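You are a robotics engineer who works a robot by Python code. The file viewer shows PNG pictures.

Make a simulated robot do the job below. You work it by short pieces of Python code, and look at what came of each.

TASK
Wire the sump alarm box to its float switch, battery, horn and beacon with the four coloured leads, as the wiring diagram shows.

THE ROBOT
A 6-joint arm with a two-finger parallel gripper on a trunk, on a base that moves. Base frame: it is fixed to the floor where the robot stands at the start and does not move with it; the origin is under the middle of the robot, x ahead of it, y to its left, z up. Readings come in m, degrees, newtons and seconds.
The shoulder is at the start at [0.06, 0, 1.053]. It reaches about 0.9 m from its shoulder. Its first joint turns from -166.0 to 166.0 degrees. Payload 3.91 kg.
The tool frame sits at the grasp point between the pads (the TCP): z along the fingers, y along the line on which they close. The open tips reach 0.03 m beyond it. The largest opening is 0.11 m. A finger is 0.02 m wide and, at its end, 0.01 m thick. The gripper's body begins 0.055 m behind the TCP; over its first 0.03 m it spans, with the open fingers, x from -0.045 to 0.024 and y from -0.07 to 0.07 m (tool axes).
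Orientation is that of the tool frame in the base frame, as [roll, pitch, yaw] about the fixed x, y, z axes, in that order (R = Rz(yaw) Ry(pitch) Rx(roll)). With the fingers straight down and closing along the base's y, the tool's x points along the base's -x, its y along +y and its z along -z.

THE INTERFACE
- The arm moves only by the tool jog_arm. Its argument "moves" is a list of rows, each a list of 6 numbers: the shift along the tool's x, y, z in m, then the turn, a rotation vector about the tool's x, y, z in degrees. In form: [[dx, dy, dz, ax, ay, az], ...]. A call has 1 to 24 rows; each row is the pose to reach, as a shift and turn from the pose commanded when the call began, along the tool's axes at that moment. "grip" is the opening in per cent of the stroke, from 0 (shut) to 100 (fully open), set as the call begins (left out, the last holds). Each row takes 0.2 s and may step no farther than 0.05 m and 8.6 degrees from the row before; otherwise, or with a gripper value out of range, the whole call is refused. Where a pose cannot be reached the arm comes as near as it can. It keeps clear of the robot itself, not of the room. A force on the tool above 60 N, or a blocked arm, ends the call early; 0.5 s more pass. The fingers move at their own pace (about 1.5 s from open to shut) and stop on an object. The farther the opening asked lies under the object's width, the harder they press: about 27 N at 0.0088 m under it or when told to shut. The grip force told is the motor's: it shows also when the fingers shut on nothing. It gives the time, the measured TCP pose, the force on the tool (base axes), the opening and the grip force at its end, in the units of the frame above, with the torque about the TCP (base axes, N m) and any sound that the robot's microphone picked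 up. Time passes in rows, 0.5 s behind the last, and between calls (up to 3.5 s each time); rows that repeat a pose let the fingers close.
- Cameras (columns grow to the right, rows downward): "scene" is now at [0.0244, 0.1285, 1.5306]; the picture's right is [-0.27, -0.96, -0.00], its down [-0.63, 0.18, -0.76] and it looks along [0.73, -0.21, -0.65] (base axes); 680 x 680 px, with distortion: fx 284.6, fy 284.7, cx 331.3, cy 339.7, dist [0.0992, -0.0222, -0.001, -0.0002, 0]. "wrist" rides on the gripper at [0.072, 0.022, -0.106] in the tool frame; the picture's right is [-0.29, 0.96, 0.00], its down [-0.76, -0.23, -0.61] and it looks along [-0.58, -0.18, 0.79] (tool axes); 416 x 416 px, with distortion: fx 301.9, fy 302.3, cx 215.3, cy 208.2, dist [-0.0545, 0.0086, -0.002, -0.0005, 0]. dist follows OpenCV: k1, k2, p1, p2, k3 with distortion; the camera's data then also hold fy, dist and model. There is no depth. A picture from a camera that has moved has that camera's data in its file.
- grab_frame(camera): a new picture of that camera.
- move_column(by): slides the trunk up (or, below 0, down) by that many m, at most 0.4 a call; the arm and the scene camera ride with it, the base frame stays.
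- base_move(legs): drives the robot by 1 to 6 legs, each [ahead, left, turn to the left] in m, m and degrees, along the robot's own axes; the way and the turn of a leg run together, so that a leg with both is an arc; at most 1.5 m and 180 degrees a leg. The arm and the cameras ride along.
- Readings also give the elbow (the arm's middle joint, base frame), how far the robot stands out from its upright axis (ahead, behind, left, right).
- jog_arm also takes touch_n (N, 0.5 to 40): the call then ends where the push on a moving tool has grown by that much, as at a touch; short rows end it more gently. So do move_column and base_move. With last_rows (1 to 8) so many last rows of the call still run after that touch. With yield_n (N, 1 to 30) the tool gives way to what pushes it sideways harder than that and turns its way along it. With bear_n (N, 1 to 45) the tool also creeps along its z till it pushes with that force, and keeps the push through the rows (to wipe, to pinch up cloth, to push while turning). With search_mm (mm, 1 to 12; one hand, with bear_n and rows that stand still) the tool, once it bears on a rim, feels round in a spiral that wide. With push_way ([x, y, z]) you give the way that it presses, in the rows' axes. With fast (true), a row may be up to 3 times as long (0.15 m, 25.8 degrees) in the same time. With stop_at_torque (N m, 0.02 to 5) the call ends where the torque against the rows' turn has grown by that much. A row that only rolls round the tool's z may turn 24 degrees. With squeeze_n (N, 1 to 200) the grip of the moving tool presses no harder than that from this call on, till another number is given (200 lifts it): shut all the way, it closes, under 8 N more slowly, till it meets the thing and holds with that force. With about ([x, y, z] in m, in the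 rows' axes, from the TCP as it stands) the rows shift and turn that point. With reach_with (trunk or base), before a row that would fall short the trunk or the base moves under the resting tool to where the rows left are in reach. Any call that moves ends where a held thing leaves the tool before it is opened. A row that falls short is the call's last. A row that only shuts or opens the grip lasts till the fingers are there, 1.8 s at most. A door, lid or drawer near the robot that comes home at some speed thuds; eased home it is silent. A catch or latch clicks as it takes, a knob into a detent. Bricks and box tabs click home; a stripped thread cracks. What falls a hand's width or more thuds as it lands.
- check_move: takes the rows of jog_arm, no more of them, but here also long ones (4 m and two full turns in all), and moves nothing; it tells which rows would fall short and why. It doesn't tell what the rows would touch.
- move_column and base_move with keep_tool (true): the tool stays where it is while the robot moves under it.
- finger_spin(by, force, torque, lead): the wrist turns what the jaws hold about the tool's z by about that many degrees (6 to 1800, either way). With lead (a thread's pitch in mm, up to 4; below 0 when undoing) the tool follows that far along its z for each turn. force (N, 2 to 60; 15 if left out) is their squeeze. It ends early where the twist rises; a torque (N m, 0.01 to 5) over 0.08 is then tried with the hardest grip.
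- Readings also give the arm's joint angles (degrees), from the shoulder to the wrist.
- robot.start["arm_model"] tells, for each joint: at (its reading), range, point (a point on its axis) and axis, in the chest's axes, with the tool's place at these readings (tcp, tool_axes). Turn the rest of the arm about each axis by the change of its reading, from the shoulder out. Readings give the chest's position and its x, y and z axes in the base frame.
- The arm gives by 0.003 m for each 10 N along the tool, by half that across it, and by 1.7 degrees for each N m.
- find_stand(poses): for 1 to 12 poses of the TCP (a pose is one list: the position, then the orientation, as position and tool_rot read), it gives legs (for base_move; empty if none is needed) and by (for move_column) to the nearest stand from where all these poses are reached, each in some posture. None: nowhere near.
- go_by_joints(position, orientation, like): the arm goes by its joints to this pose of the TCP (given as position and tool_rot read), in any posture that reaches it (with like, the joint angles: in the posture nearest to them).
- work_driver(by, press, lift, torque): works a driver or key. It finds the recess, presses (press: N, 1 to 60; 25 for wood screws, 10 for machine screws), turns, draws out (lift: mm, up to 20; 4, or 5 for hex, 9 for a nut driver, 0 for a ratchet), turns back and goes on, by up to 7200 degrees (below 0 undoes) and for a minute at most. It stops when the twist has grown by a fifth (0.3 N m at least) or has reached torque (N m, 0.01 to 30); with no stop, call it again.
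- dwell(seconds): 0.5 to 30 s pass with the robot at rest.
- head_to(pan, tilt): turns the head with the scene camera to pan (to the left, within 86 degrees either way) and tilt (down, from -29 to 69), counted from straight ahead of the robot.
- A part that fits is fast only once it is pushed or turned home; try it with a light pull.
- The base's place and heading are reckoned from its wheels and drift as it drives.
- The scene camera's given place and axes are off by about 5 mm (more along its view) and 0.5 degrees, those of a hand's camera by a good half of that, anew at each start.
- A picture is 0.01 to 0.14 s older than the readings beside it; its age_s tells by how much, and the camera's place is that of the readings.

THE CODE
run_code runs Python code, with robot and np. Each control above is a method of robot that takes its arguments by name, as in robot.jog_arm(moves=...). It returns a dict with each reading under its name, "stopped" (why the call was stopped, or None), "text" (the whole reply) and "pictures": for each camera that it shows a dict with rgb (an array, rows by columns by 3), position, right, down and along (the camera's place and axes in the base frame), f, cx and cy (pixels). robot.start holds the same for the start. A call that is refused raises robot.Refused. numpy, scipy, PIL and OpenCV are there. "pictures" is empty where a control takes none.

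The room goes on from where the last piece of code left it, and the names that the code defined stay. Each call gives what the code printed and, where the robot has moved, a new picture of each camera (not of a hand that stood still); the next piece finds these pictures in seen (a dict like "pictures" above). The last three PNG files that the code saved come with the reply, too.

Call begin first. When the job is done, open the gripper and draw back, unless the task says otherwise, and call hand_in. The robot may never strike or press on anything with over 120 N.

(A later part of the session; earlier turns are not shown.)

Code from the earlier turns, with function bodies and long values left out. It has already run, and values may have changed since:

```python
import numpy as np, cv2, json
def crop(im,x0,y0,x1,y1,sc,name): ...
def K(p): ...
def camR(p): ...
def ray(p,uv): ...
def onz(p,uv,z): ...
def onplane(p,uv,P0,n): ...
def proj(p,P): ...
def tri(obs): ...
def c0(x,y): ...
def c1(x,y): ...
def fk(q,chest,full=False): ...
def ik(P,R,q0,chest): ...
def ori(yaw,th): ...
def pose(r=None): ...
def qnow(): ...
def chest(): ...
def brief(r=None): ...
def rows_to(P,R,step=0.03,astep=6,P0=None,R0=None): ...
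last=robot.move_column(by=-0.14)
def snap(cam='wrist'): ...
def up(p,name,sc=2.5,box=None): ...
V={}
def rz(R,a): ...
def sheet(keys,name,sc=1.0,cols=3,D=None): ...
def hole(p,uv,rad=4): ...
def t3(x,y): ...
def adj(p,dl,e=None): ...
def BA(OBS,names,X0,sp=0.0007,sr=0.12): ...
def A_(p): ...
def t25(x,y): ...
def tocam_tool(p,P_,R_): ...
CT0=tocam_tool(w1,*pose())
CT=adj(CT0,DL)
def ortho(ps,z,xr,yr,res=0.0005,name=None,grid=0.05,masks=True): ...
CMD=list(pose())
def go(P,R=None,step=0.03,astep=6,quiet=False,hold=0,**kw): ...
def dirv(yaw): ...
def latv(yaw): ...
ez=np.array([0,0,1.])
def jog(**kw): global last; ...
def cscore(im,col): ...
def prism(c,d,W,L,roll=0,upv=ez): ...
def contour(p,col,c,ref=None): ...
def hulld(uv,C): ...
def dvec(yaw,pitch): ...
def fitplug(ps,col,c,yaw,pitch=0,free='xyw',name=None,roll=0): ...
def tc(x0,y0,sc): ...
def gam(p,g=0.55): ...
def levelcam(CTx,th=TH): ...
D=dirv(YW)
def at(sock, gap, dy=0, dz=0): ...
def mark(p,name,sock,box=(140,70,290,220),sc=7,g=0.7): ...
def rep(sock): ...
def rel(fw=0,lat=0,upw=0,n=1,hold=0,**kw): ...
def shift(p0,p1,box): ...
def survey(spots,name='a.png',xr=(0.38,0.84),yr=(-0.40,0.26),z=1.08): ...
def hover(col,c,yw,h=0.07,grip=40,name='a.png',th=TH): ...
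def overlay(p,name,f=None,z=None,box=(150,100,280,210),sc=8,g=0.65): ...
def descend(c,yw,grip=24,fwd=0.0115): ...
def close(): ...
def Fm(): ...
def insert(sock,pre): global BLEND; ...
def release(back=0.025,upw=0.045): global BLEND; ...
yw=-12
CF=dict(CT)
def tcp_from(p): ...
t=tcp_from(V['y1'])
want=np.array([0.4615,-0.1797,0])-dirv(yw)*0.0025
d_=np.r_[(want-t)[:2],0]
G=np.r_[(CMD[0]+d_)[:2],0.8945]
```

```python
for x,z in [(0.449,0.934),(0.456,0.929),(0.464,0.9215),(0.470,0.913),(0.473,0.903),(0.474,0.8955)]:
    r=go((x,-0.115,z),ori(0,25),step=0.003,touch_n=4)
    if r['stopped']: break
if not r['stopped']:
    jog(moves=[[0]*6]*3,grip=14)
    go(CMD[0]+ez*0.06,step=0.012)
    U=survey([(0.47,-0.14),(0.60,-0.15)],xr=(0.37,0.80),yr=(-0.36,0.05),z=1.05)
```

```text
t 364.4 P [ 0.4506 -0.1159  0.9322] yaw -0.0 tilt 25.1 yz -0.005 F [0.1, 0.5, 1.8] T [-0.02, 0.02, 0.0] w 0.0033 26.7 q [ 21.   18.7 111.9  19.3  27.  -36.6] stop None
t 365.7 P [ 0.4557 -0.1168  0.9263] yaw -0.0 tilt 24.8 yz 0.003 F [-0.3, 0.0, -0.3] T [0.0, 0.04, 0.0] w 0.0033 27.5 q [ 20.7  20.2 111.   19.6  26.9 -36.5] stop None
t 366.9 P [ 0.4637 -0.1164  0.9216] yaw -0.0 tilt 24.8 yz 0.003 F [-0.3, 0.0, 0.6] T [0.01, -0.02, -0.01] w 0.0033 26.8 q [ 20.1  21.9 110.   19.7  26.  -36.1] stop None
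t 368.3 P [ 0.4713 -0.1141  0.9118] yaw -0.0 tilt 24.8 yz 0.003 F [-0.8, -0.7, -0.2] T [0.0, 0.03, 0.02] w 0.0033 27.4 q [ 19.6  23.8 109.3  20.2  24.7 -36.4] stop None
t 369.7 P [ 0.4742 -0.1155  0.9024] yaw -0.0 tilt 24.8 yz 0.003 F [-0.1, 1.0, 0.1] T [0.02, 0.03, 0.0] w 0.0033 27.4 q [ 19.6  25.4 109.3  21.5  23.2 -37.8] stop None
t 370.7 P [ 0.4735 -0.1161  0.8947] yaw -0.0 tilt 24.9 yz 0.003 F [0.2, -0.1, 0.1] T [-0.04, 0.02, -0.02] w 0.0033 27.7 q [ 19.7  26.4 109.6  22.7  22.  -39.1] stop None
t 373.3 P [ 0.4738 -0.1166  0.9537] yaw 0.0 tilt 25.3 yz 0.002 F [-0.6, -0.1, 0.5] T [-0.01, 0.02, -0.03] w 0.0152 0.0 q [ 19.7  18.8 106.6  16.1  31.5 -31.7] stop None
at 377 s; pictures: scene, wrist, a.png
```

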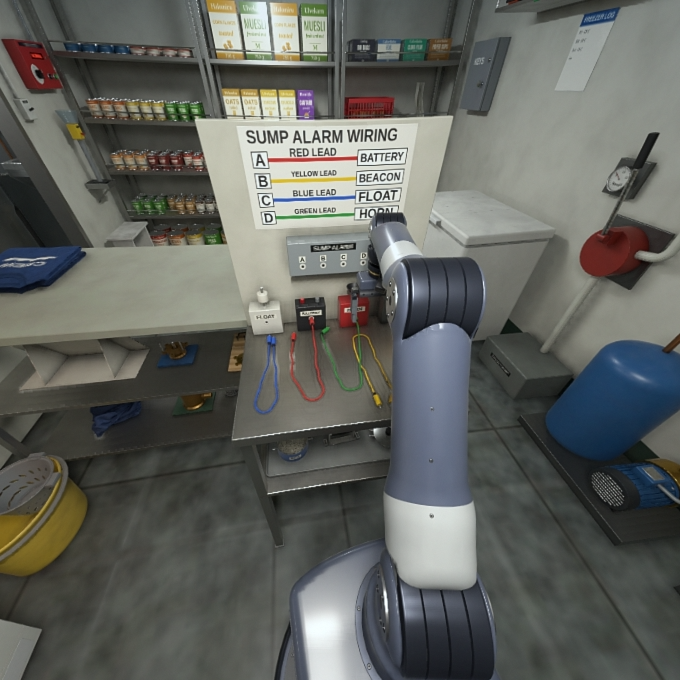

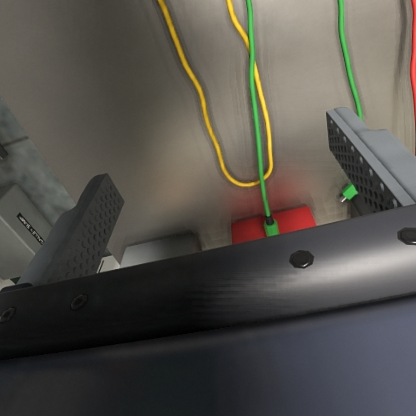

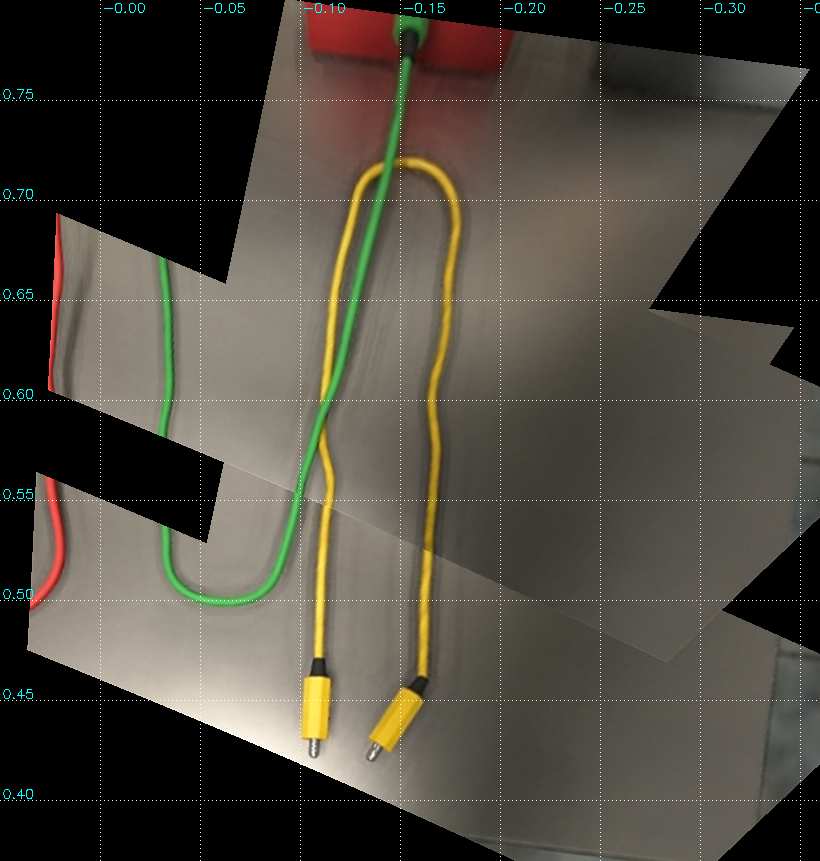

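```python
q=qnow()
for yw,th,z in [(-50,0,1.02),(-90,10,1.02),(-130,20,1.02),(-160,30,1.0),(-178,30,0.97),(-178,30,0.89),(-181,30,0.89),(-184,30,0.89)]:
    q,e=ik(np.array([0.455,-0.1315,z]),ori(yw,th),q,chest()); print(yw,th,q.round(),round(e,4))
go((0.47,-0.135,1.04),ori(-50,0),grip=68)
go((0.455,-0.1315,1.03),ori(-110,15))
go((0.455,-0.1315,1.0),ori(-160,30))
go((0.455,-0.1315,0.965),ori(-179,30)); V['y9']=snap()
ortho([A_(V['y9'])],0.868,(0.38,0.52),(-0.21,-0.05),res=0.0002,name='a.png',grid=0.02,masks=False);
```

```text
-50 0 [18. 21. 86.  0. 72. 32.] 0.0
-90 10 [ 14.  20.  89. -10.  69.  80.] 0.0
-130 20 [ 10.  27.  81. -17.  83. 124.] 0.0
-160 30 [ 11.  37.  73. -15.  97. 151.] 0.0
-178 30 [ 14.  40.  72.  -8.  97. 165.] 0.0
-178 30 [ 14.  47.  76.  -8.  86. 166.] 0.0
-181 30 [ 15.  47.  75.  -7.  87. 168.] 0.0
-184 30 [ 16.  48.  75.  -6.  87. 170.] 0.0
t 379.0 P [ 0.4705 -0.137   1.041 ] yaw -50.1 tilt 0.3 yz 0.003 F [0.3, 0.0, 0.0] T [0.03, 0.02, 0.02] w 0.0752 0.0 q [18.3 22.3 81.   0.  76.4 31.8] stop None
t 381.7 P [ 0.4539 -0.131   1.0305] yaw -110.2 tilt 15.0 yz -0.005 F [0.6, 0.4, 0.3] T [-0.02, -0.03, -0.01] w 0.0752 0.1 q [ 11.3  21.9  84.8 -15.2  76.4 102.7] stop None
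t 383.9 P [ 0.4541 -0.1316  1.0002] yaw -159.9 tilt 30.3 yz 0.003 F [-0.4, 0.6, -0.5] T [0.01, 0.03, 0.01] w 0.0752 0.0 q [ 11.   36.4  72.5 -15.4  97.2 150.5] stop None
t 385.0 P [ 0.4548 -0.1317  0.9651] yaw -179.0 tilt 30.2 yz 0.003 F [0.6, 0.7, -0.4] T [-0.02, 0.01, 0.01] w 0.0752 0.0 q [ 14.5  40.7  71.9  -7.9  96.4 165.7] stop None
at 385 s; pictures: scene, wrist, a.png
```

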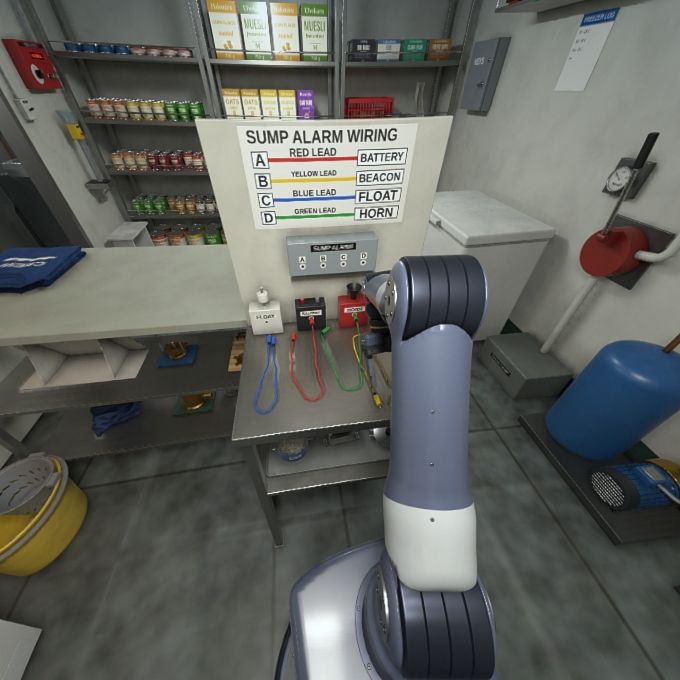

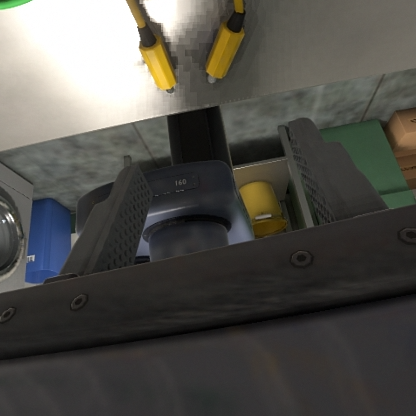

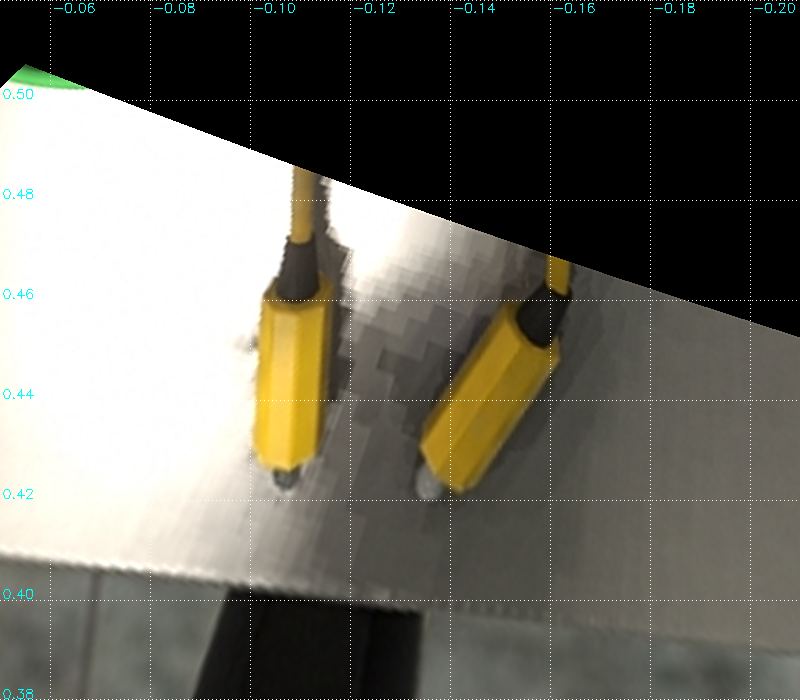

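```python
go((0.453,-0.1325,0.912),ori(-181,30),step=0.015)
go((0.453,-0.1325,0.8935),ori(-181,30),step=0.003,touch_n=4); V['y10']=snap()
for g in (56,46,38,31): jog(moves=[[0]*6]*2,grip=g)
V['y11']=snap()
jog(moves=[[0]*6]*5,grip=0,squeeze_n=11); brief(); V['y12']=snap()
sheet(['y10','y11','y12'],'a.png',sc=1.6,cols=2)
```

```text
t 386.2 P [ 0.4543 -0.1331  0.9117] yaw 179.0 tilt 29.9 yz 0.000 F [-0.2, -0.2, -0.7] T [0.05, 0.01, 0.0] w 0.0752 0.1 q [ 15.2  45.1  74.7  -7.   89.3 167.7] stop None
t 387.9 P [ 0.4539 -0.1322  0.8933] yaw 179.0 tilt 29.9 yz 0.000 F [-0.1, 0.5, 0.4] T [0.03, 0.01, 0.01] w 0.0752 0.1 q [ 15.2  46.7  75.5  -7.   86.9 168. ] stop None
t 397.7 P [ 0.4546 -0.1336  0.8935] yaw 179.0 tilt 29.8 yz 0.003 F [0.0, 0.2, -0.3] T [0.0, -0.03, 0.01] w 0.0268 8.8 q [ 15.2  46.6  75.5  -7.2  86.8 168.1] stop None
at 399 s; pictures: scene, wrist, a.png
```

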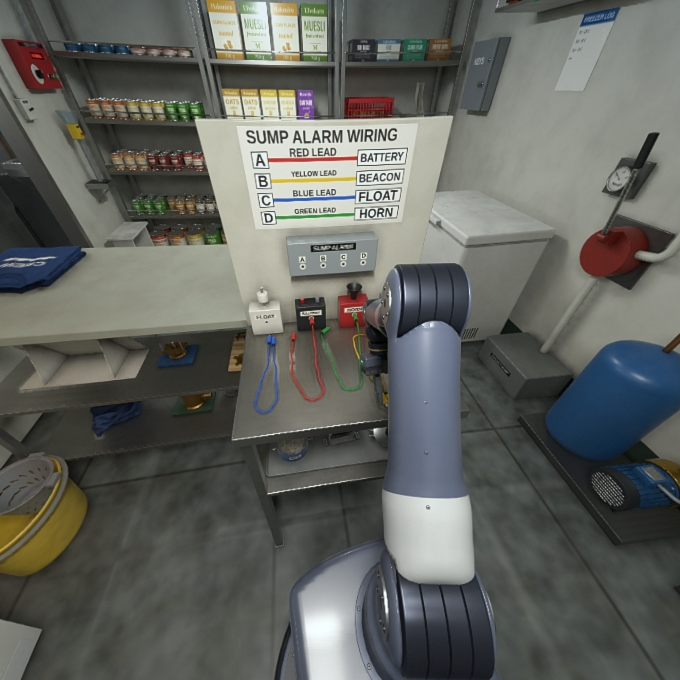

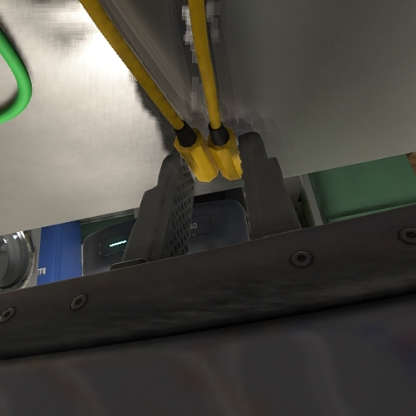

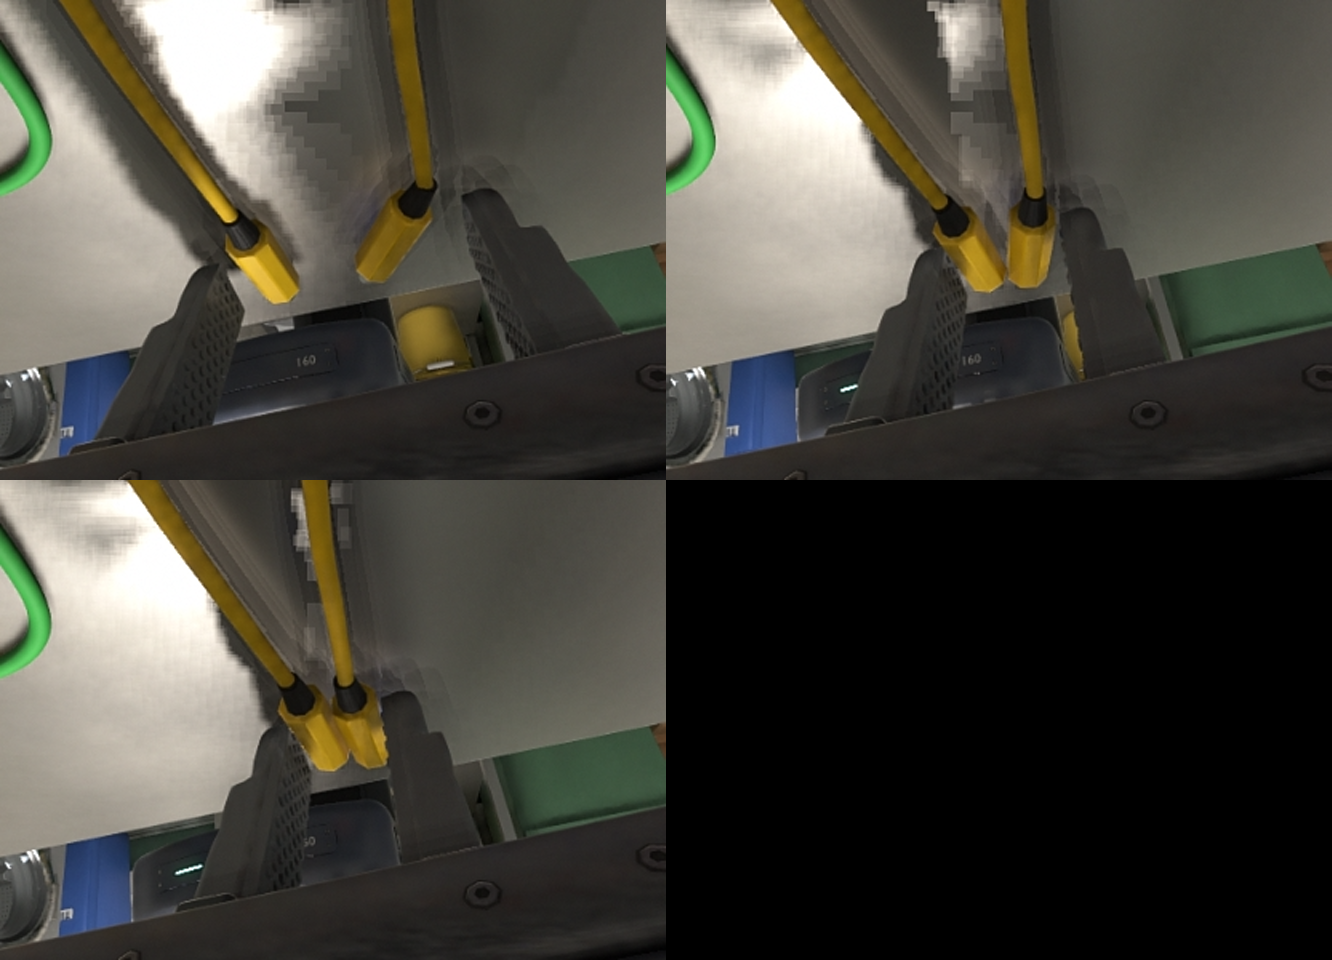

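```python
go((0.452,-0.135,0.900),ori(-181,30),step=0.003)
go((0.40,-0.25,0.905),ori(-184,30),step=0.006)
go((0.42,-0.27,1.02),ori(-181,30),step=0.008); 
p=snap('scene'); up(p,'a.png',6,(300,260,480,430))
go((0.44,-0.28,1.15),ori(-170,30),step=0.008)
p=snap('scene'); up(p,'b.png',6,(300,260,480,430))
```

```text
t 401.4 P [ 0.452  -0.1345  0.8998] yaw 178.9 tilt 29.8 yz 0.002 F [0.4, 0.5, -0.3] T [-0.01, 0.0, -0.03] w 0.0268 9.1 q [ 15.4  45.8  75.7  -7.3  87.4 167.8] stop None
t 406.7 P [ 0.3982 -0.2483  0.9045] yaw 176.0 tilt 29.9 yz 0.000 F [-0.7, -0.6, 0.1] T [0.0, -0.01, 0.0] w 0.0268 9.6 q [ 30.1  45.1  76.  -12.7  86.3 157.8] stop None
t 410.3 P [ 0.4211 -0.2695  1.0196] yaw 179.2 tilt 30.1 yz -0.000 F [-0.2, -0.8, -0.8] T [0.02, -0.02, 0.02] w 0.0268 9.6 q [ 30.5  40.7  61.8 -14.6 103.7 150.3] stop None
t 414.4 P [ 0.4317 -0.2771  1.1093] yaw -173.3 tilt 29.6 yz 0.002 F [-0.2, 1.2, -0.6] T [-0.02, -0.03, 0.0] w 0.0268 9.5 q [ 29.4  38.8  49.3 -18.8 115.3 139.4] stop None
at 415 s; pictures: scene, wrist, a.png, b.png
```

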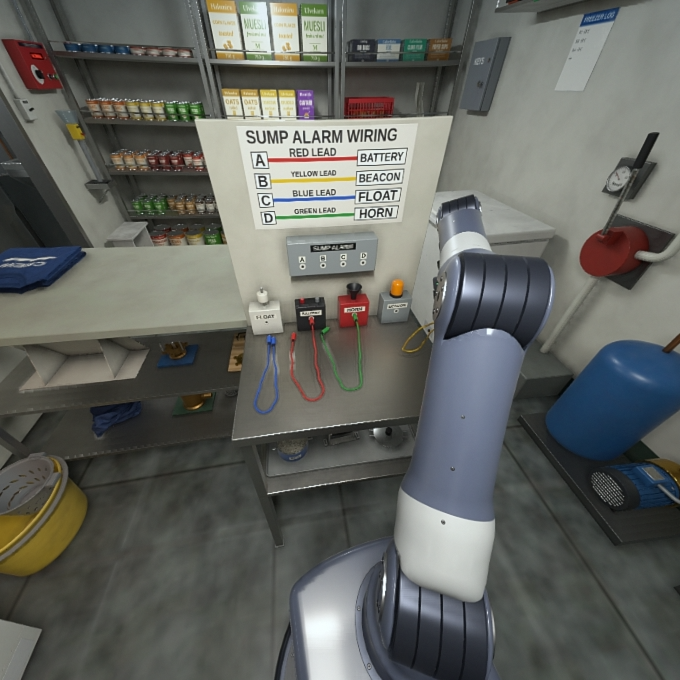

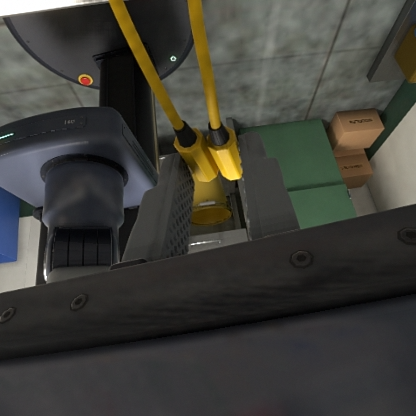

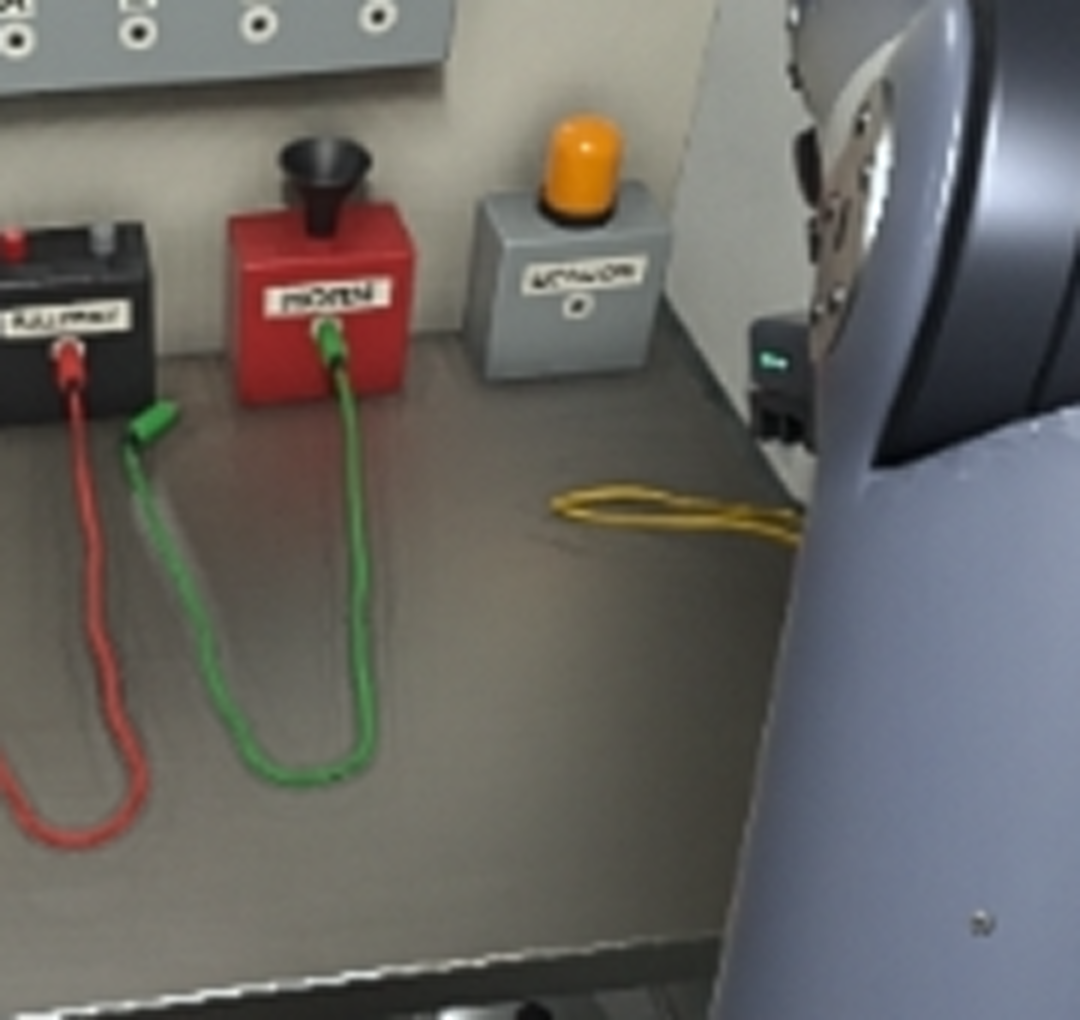

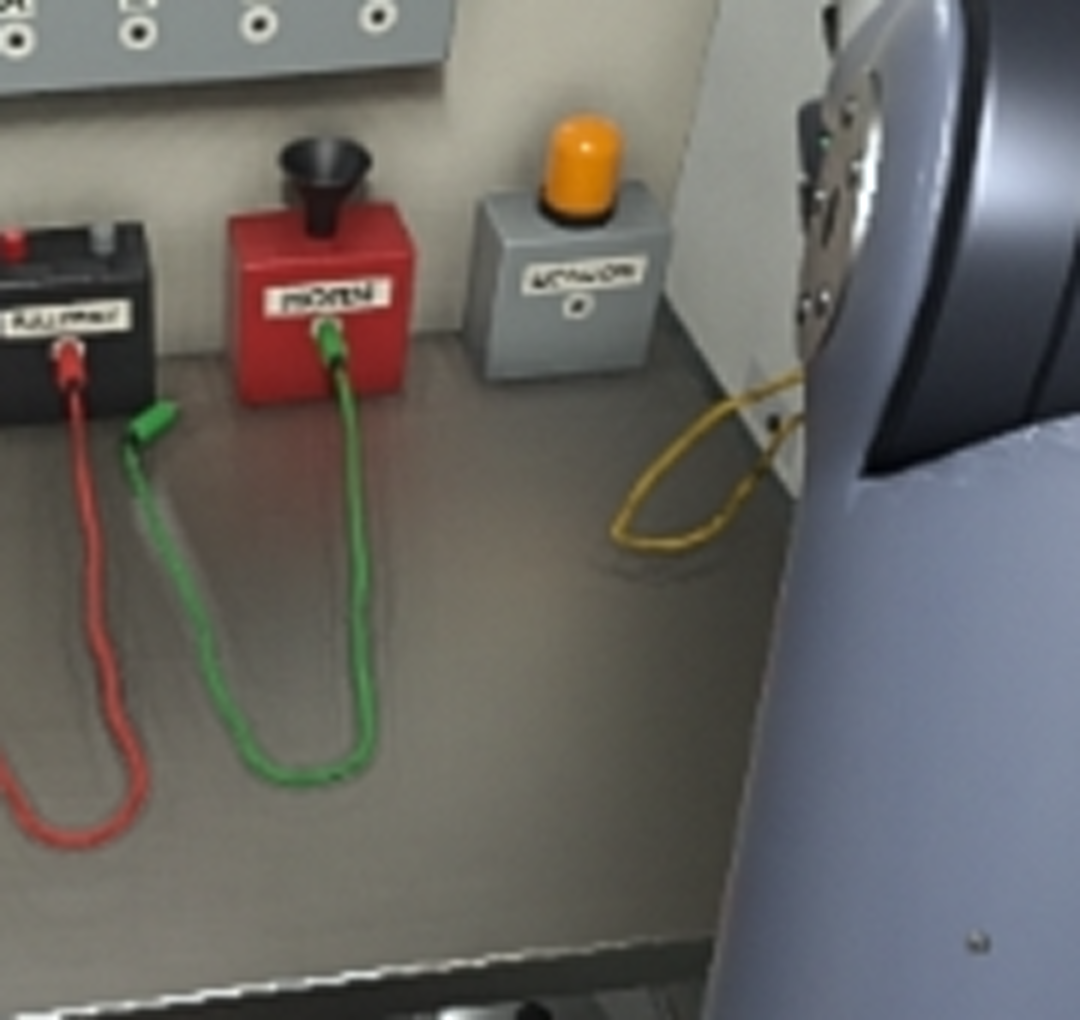

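```python
print(last['text'])
q=qnow()
path=[((0.44,-0.28,1.11),-160,22),((0.46,-0.28,1.15),-135,22),((0.49,-0.28,1.16),-100,25),((0.53,-0.275,1.16),-60,30),((0.60,-0.26,1.16),-7,30)]
for P,yw,th in path:
    q,e=ik(np.array(P),ori(yw,th),q,chest()); print(yw,th,q.round(),round(e,4))
```

```text
time: 414.4
position: [0.4317, -0.2771, 1.1093]
tool_rot: [179.9, 29.6, 6.7]
force: [-0.2, 1.2, -0.6]
wrist_torque: [-0.02, -0.03, 0.0]
grip_width: 0.0268
grip_force: 9.5
joint angles: [29.4, 38.8, 0.0, 49.3, -18.8, 115.3, 139.4]
elbow: [0.2377, -0.1005, 1.307]
out of reach, approached as far as the arm can: row 13 (row 13: joint 5 at its end (1 is at the shoulder); short by 0.01 m and 1.0 degrees)
joints allow a turn about the tool's z of: [30.0, -310.0]
trunk travel left (down, up): [-0.445, 0.145]
robot x, y, heading: [-0.0009, 0.0008, -0.1]
stands out: [0.598, 0.296, 0.296, 0.333]
chest position: [0.0007, -0.0004, 1.0052]
chest axes: [[1.0, 0.0, -0.0008], [0.0, 1.0, 0.0002], [0.0008, -0.0002, 1.0]]
head pan, tilt: [-15.9, 40.6]
-160 22 [ 29.  35.  54. -17. 105. 128.] 0.0
-135 22 [ 26.  32.  51. -21. 103. 105.] 0.0
-100 25 [ 24.  29.  55. -24.  90.  75.] 0.0
-60 30 [ 24.  24.  63. -18.  69.  39.] 0.0
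-7 30 [ 29.  32.  52.  12.  69. -24.] 0.0
at 415 s; pictures: none, as the robot has not moved
```

```python
CMD[0],CMD[1]=pose(); BLEND=1
go((0.435,-0.278,1.11),ori(-168,23),step=0.01,astep=3)
BLEND=0.3
for P,yw,th in path:
    r=go(P,ori(yw,th),step=0.01,astep=3)
    if 'out of reach' in r['text'] or r['stopped']: print(r['text']); break
p=snap('scene'); up(p,'a.png',6,(300,240,480,430)); V['y13']=snap()
```

```text
t 418.4 P [ 0.4348 -0.2785  1.1102] yaw -167.6 tilt 23.2 yz -0.002 F [-0.4, -1.2, -1.4] T [0.01, 0.01, 0.0] w 0.0268 9.7 q [ 30.   35.3  52.9 -16.2 108.7 134.8] stop None
t 419.7 P [ 0.4406 -0.2797  1.1104] yaw -160.3 tilt 22.2 yz 0.000 F [-0.4, 0.1, 0.8] T [-0.01, 0.03, 0.03] w 0.0268 9.6 q [ 29.3  34.4  54.1 -17.3 105.6 128.4] stop None
t 422.0 P [ 0.4599 -0.2809  1.1488] yaw -135.2 tilt 22.1 yz 0.005 F [0.3, 0.4, -0.6] T [0.01, 0.03, -0.02] w 0.0268 8.8 q [ 26.5  32.3  50.6 -21.5 103.2 104.9] stop None
t 425.2 P [ 0.4911 -0.2794  1.1596] yaw -100.1 tilt 25.1 yz 0.006 F [0.2, 0.3, -0.4] T [-0.04, -0.02, -0.01] w 0.0268 9.0 q [ 23.6  28.4  55.2 -24.2  89.8  75.3] stop None
t 428.7 P [ 0.5296 -0.2748  1.1608] yaw -60.0 tilt 30.1 yz 0.002 F [0.5, 0.1, -1.2] T [-0.01, -0.02, 0.03] w 0.0268 10.0 q [ 24.   23.9  62.9 -18.4  69.1  39. ] stop None
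t 433.1 P [ 0.6006 -0.2596  1.1613] yaw -7.1 tilt 30.1 yz -0.000 F [0.3, -0.1, -0.2] T [-0.04, -0.04, 0.01] w 0.0268 9.3 q [ 29.4  31.6  51.8  11.7  68.8 -23.9] stop None
at 435 s; pictures: scene, wrist, a.png
```

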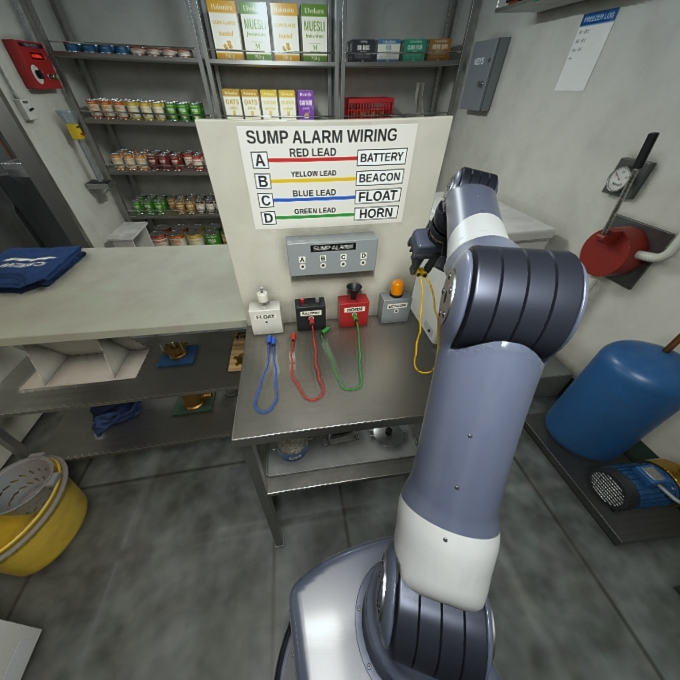

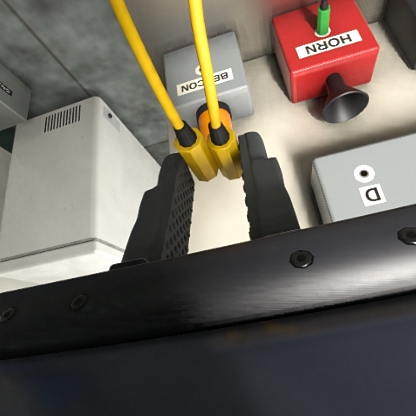

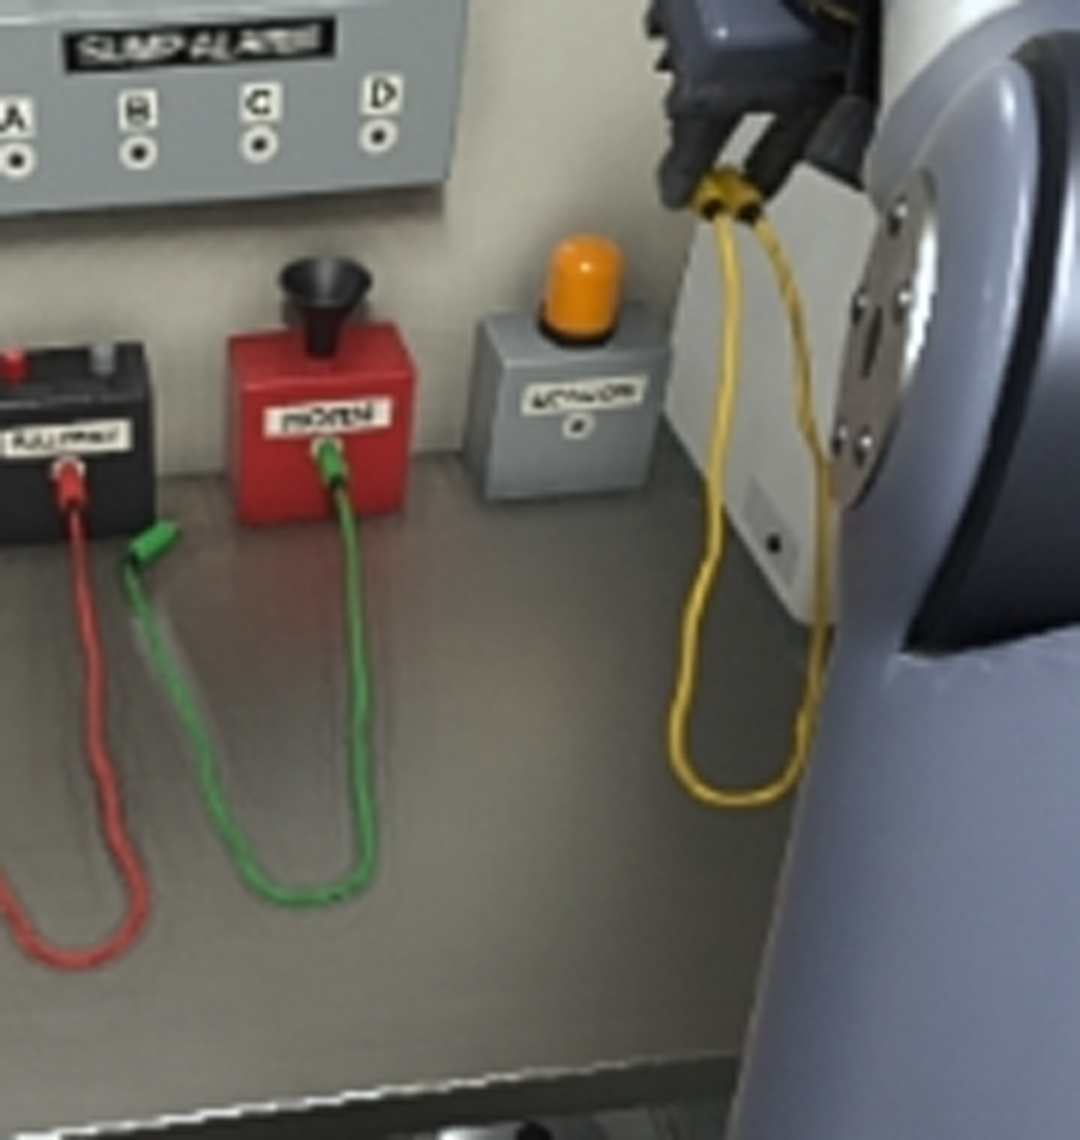

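```python
go((0.63,-0.24,1.06),ori(-7,30),step=0.008)
go((0.668,-0.242,0.96),ori(-7,30),step=0.008)
go((0.708,-0.247,0.902),ori(-7,30),step=0.006)
go((0.708,-0.247,0.893),ori(-7,30),step=0.0015,touch_n=4)
jog(moves=[[0]*6]*4,grip=45,squeeze_n=200); brief()
go((0.675,-0.243,0.96),ori(-7,18),step=0.015,grip=45); jog(moves=[[0]*6]*2,grip=80); V['y14']=snap()
go((0.615,-0.236,0.96),ori(-7,10),step=0.02); V['y15']=snap()
ortho([A_(V['y14']),A_(V['y15'])],0.866,(0.53,0.78),(-0.35,-0.13),res=0.00025,name='a.png',grid=0.02,masks=False);
```

```text
t 440.0 P [ 0.6296 -0.2396  1.0599] yaw -7.0 tilt 30.0 yz -0.003 F [0.5, -0.6, 0.1] T [-0.02, -0.04, 0.02] w 0.0268 9.3 q [ 25.9  36.2  62.1  11.5  53.5 -23.3] stop None
t 443.5 P [ 0.6685 -0.2439  0.9601] yaw -7.2 tilt 30.1 yz -0.002 F [0.1, 0.3, 0.5] T [-0.04, 0.0, 0.0] w 0.0268 9.9 q [ 24.4  47.1  61.7  12.6  42.9 -24.4] stop None
t 446.6 P [ 0.7083 -0.2453  0.9014] yaw -7.2 tilt 29.9 yz -0.003 F [0.1, 0.1, 0.1] T [-0.01, 0.01, -0.01] w 0.0268 9.6 q [ 23.1  57.1  53.9  12.2  40.6 -23.4] stop None
t 448.3 P [ 0.7074 -0.2463  0.8947] yaw -7.1 tilt 30.2 yz -0.002 F [0.0, 0.2, 0.9] T [0.03, -0.01, 0.02] w 0.0268 9.6 q [ 23.2  57.7  54.1  12.5  39.7 -23.8] stop None
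t 449.9 P [ 0.7083 -0.2472  0.8946] yaw -7.0 tilt 30.0 yz -0.000 F [-0.6, 0.5, -0.2] T [0.0, 0.01, 0.02] w 0.05 0.1 q [ 23.3  57.7  54.   12.5  39.8 -23.8] stop None
t 451.5 P [ 0.6732 -0.2443  0.9603] yaw -6.7 tilt 18.2 yz 0.003 F [-0.5, 0.6, -0.5] T [0.03, -0.02, -0.01] w 0.05 0.1 q [ 23.3  53.1  47.5   6.1  62.  -18.6] stop None
t 453.8 P [ 0.6142 -0.2338  0.959 ] yaw -7.1 tilt 9.8 yz 0.000 F [0.6, -0.4, -0.3] T [0.01, -0.03, 0.0] w 0.0881 0.0 q [ 23.9  47.6  56.5   3.2  66.4 -17.9] stop None
at 454 s; pictures: scene, wrist, a.png
```

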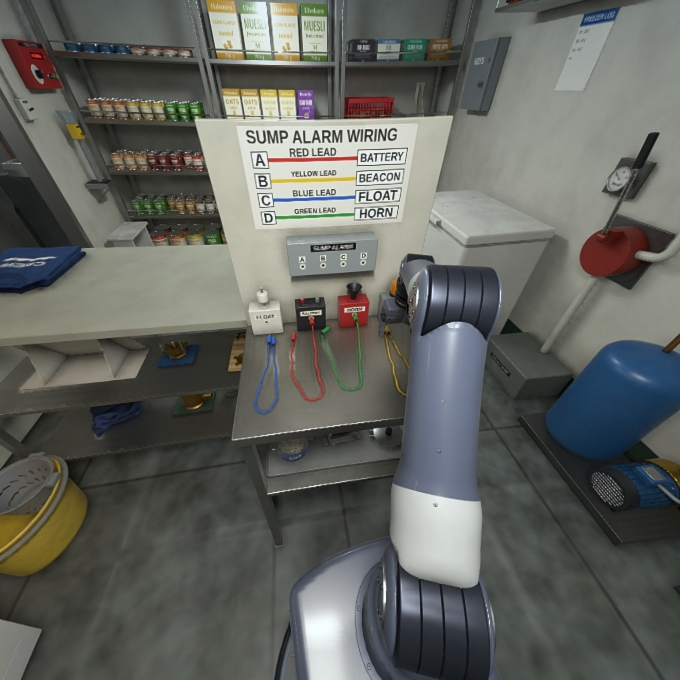

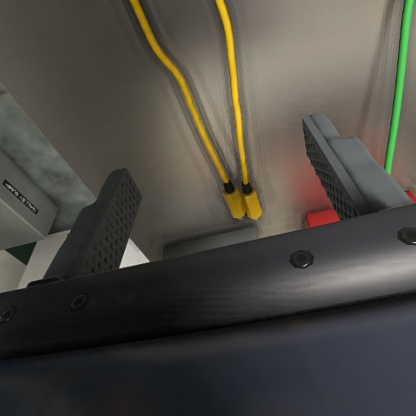

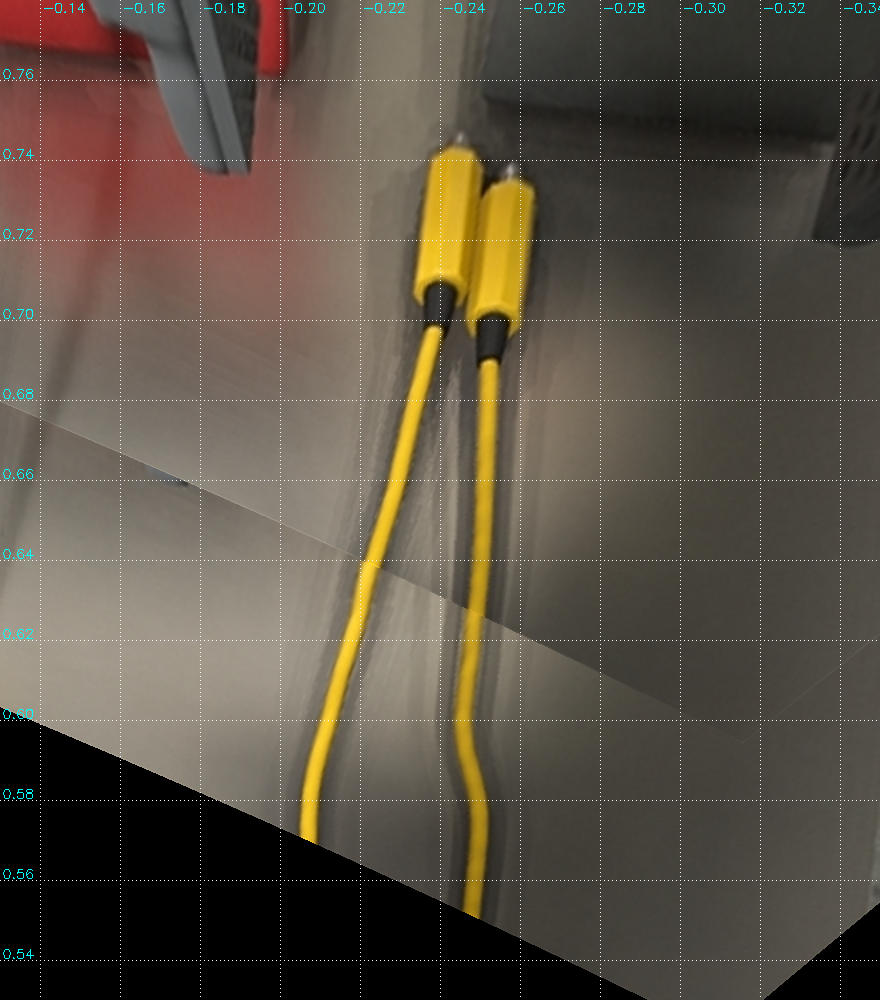

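```python
def spread(pts,yw,opens):
    x,y=pts[0]
    go((x,y,0.925),ori(yw,20),grip=0,step=0.02); jog(moves=[[0]*6]*3)
    go((x,y,0.8945),ori(yw,20),step=0.003,touch_n=4)
    for i,((x,y),g) in enumerate(zip(pts,opens)):
        if i: go((x,y,0.8945),ori(yw,20),step=0.004,touch_n=4)
        for gg in np.linspace(0,g,4)[1:]: jog(moves=[[0]*6]*2,grip=float(round(gg)))
        jog(moves=[[0]*6]*2,grip=0 if i<len(pts)-1 else 10)
    go(CMD[0]+ez*0.055-D*0.016,ori(yw,15),step=0.015); jog(moves=[[0]*6]*2,grip=80); return snap()
V['y16']=spread([(0.61,-0.2315),(0.645,-0.238),(0.672,-0.243)],-9,[22,20,28])
ortho([A_(V['y16'])],0.866,(0.60,0.78),(-0.33,-0.17),res=0.0002,name='a.png',grid=0.02,masks=False);
```

```text
t 454.6 P [ 0.6111 -0.2314  0.9232] yaw -8.8 tilt 20.1 yz -0.002 F [-0.5, 1.3, -0.8] T [-0.03, 0.0, 0.02] w 0.0337 0.1 q [ 24.6  44.7  70.    7.4  46.1 -20.1] stop None
t 457.9 P [ 0.6103 -0.2319  0.8939] yaw -8.7 tilt 20.1 yz -0.002 F [-0.1, -0.1, 0.3] T [-0.01, 0.01, 0.01] w 0.0001 21.4 q [ 24.8  47.2  71.1   7.9  42.6 -21. ] stop None
t 463.7 P [ 0.6453 -0.2384  0.895 ] yaw -8.7 tilt 19.6 yz 0.008 F [-0.1, -1.0, -0.1] T [-0.01, -0.01, -0.01] w 0.0001 20.8 q [ 24.   52.1  61.6   7.4  47.5 -19.3] stop None
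t 468.9 P [ 0.6717 -0.2427  0.894 ] yaw -8.7 tilt 19.7 yz -0.002 F [-0.8, -0.1, -0.4] T [-0.02, 0.02, -0.01] w 0.0001 21.0 q [ 23.2  56.1  54.1   6.1  50.7 -17.5] stop None
t 474.0 P [ 0.655  -0.2419  0.9497] yaw -9.1 tilt 15.0 yz -0.000 F [0.2, 0.4, -1.0] T [0.02, 0.02, -0.01] w 0.011 0.1 q [ 23.3  52.   50.7   4.1  62.6 -15.6] stop None
at 476 s; pictures: scene, wrist, a.png
```

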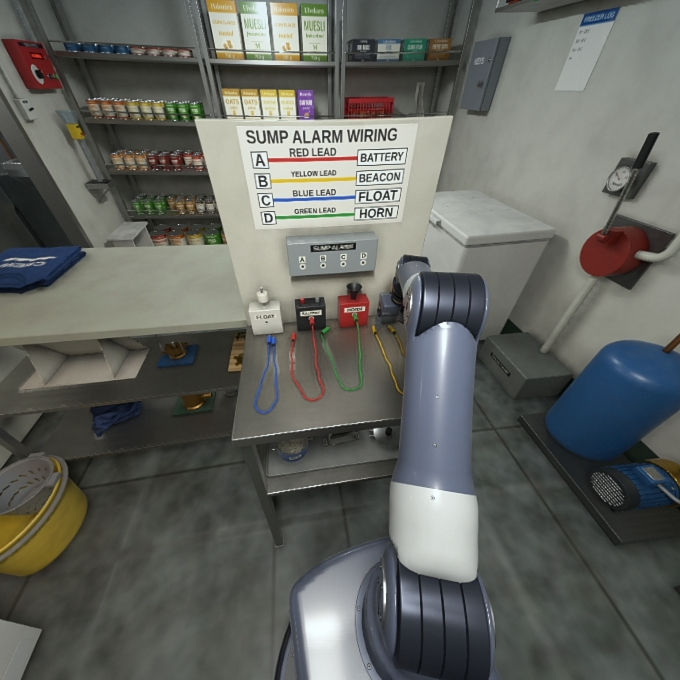

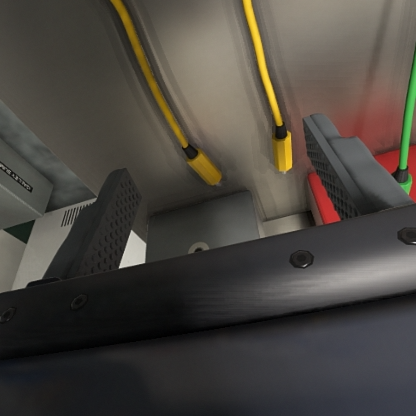

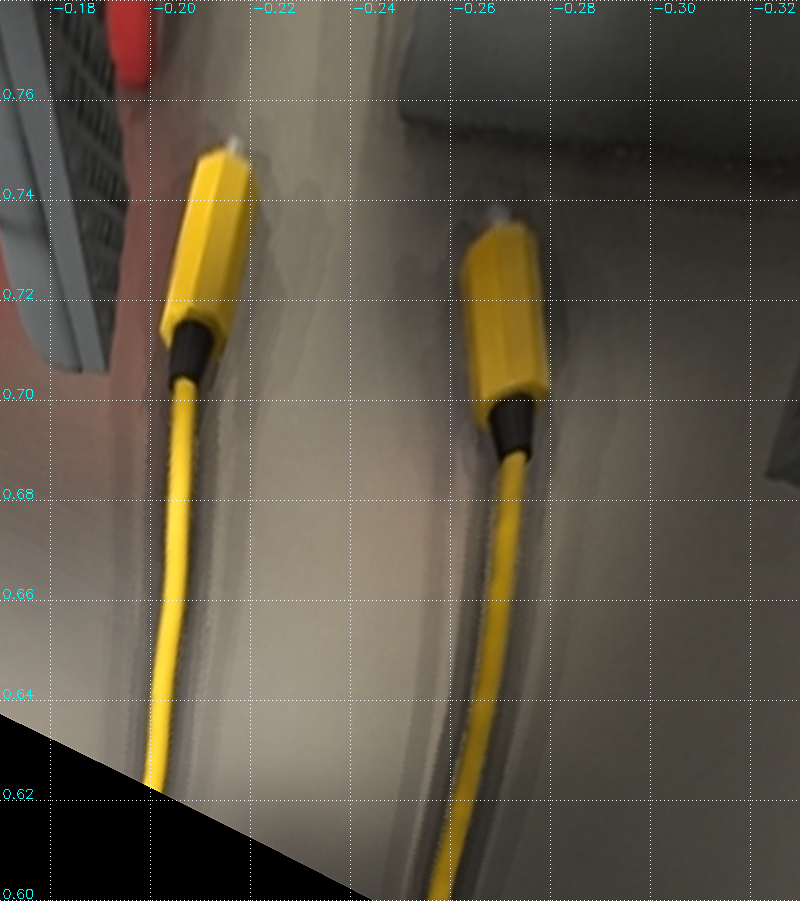

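```python
c,yw,V['y17']=hover('y',(0.714,-0.271),4)
V['y18']=descend(c,yw); overlay(V['y18'],'b.png')
```

```text
t 476.8 P [ 0.703  -0.2723  0.9598] yaw 3.9 tilt 35.2 yz 0.000 F [0.0, -0.4, -0.6] T [0.04, 0.04, 0.0] w 0.0445 0.0 q [ 28.1  54.   50.7  24.5  47.1 -44.3] stop None
{'x': 710.08, 'y': -270.13, 'z': 868.0, 'w': 5.28, 'p': 0.0, 'W': 12.0, 'L': 30.0, 'r': 20.0} med 0.52 p90 2.52
t 480.7 P [ 0.6991 -0.2701  0.892 ] yaw 5.2 tilt 35.0 yz -0.000 F [-0.2, 0.1, 0.5] T [0.01, -0.01, 0.02] w 0.0263 0.0 q [ 28.4  58.4  54.8  29.4  40.3 -51.8] stop None
at 481 s; pictures: scene, wrist, a.png, b.png
```

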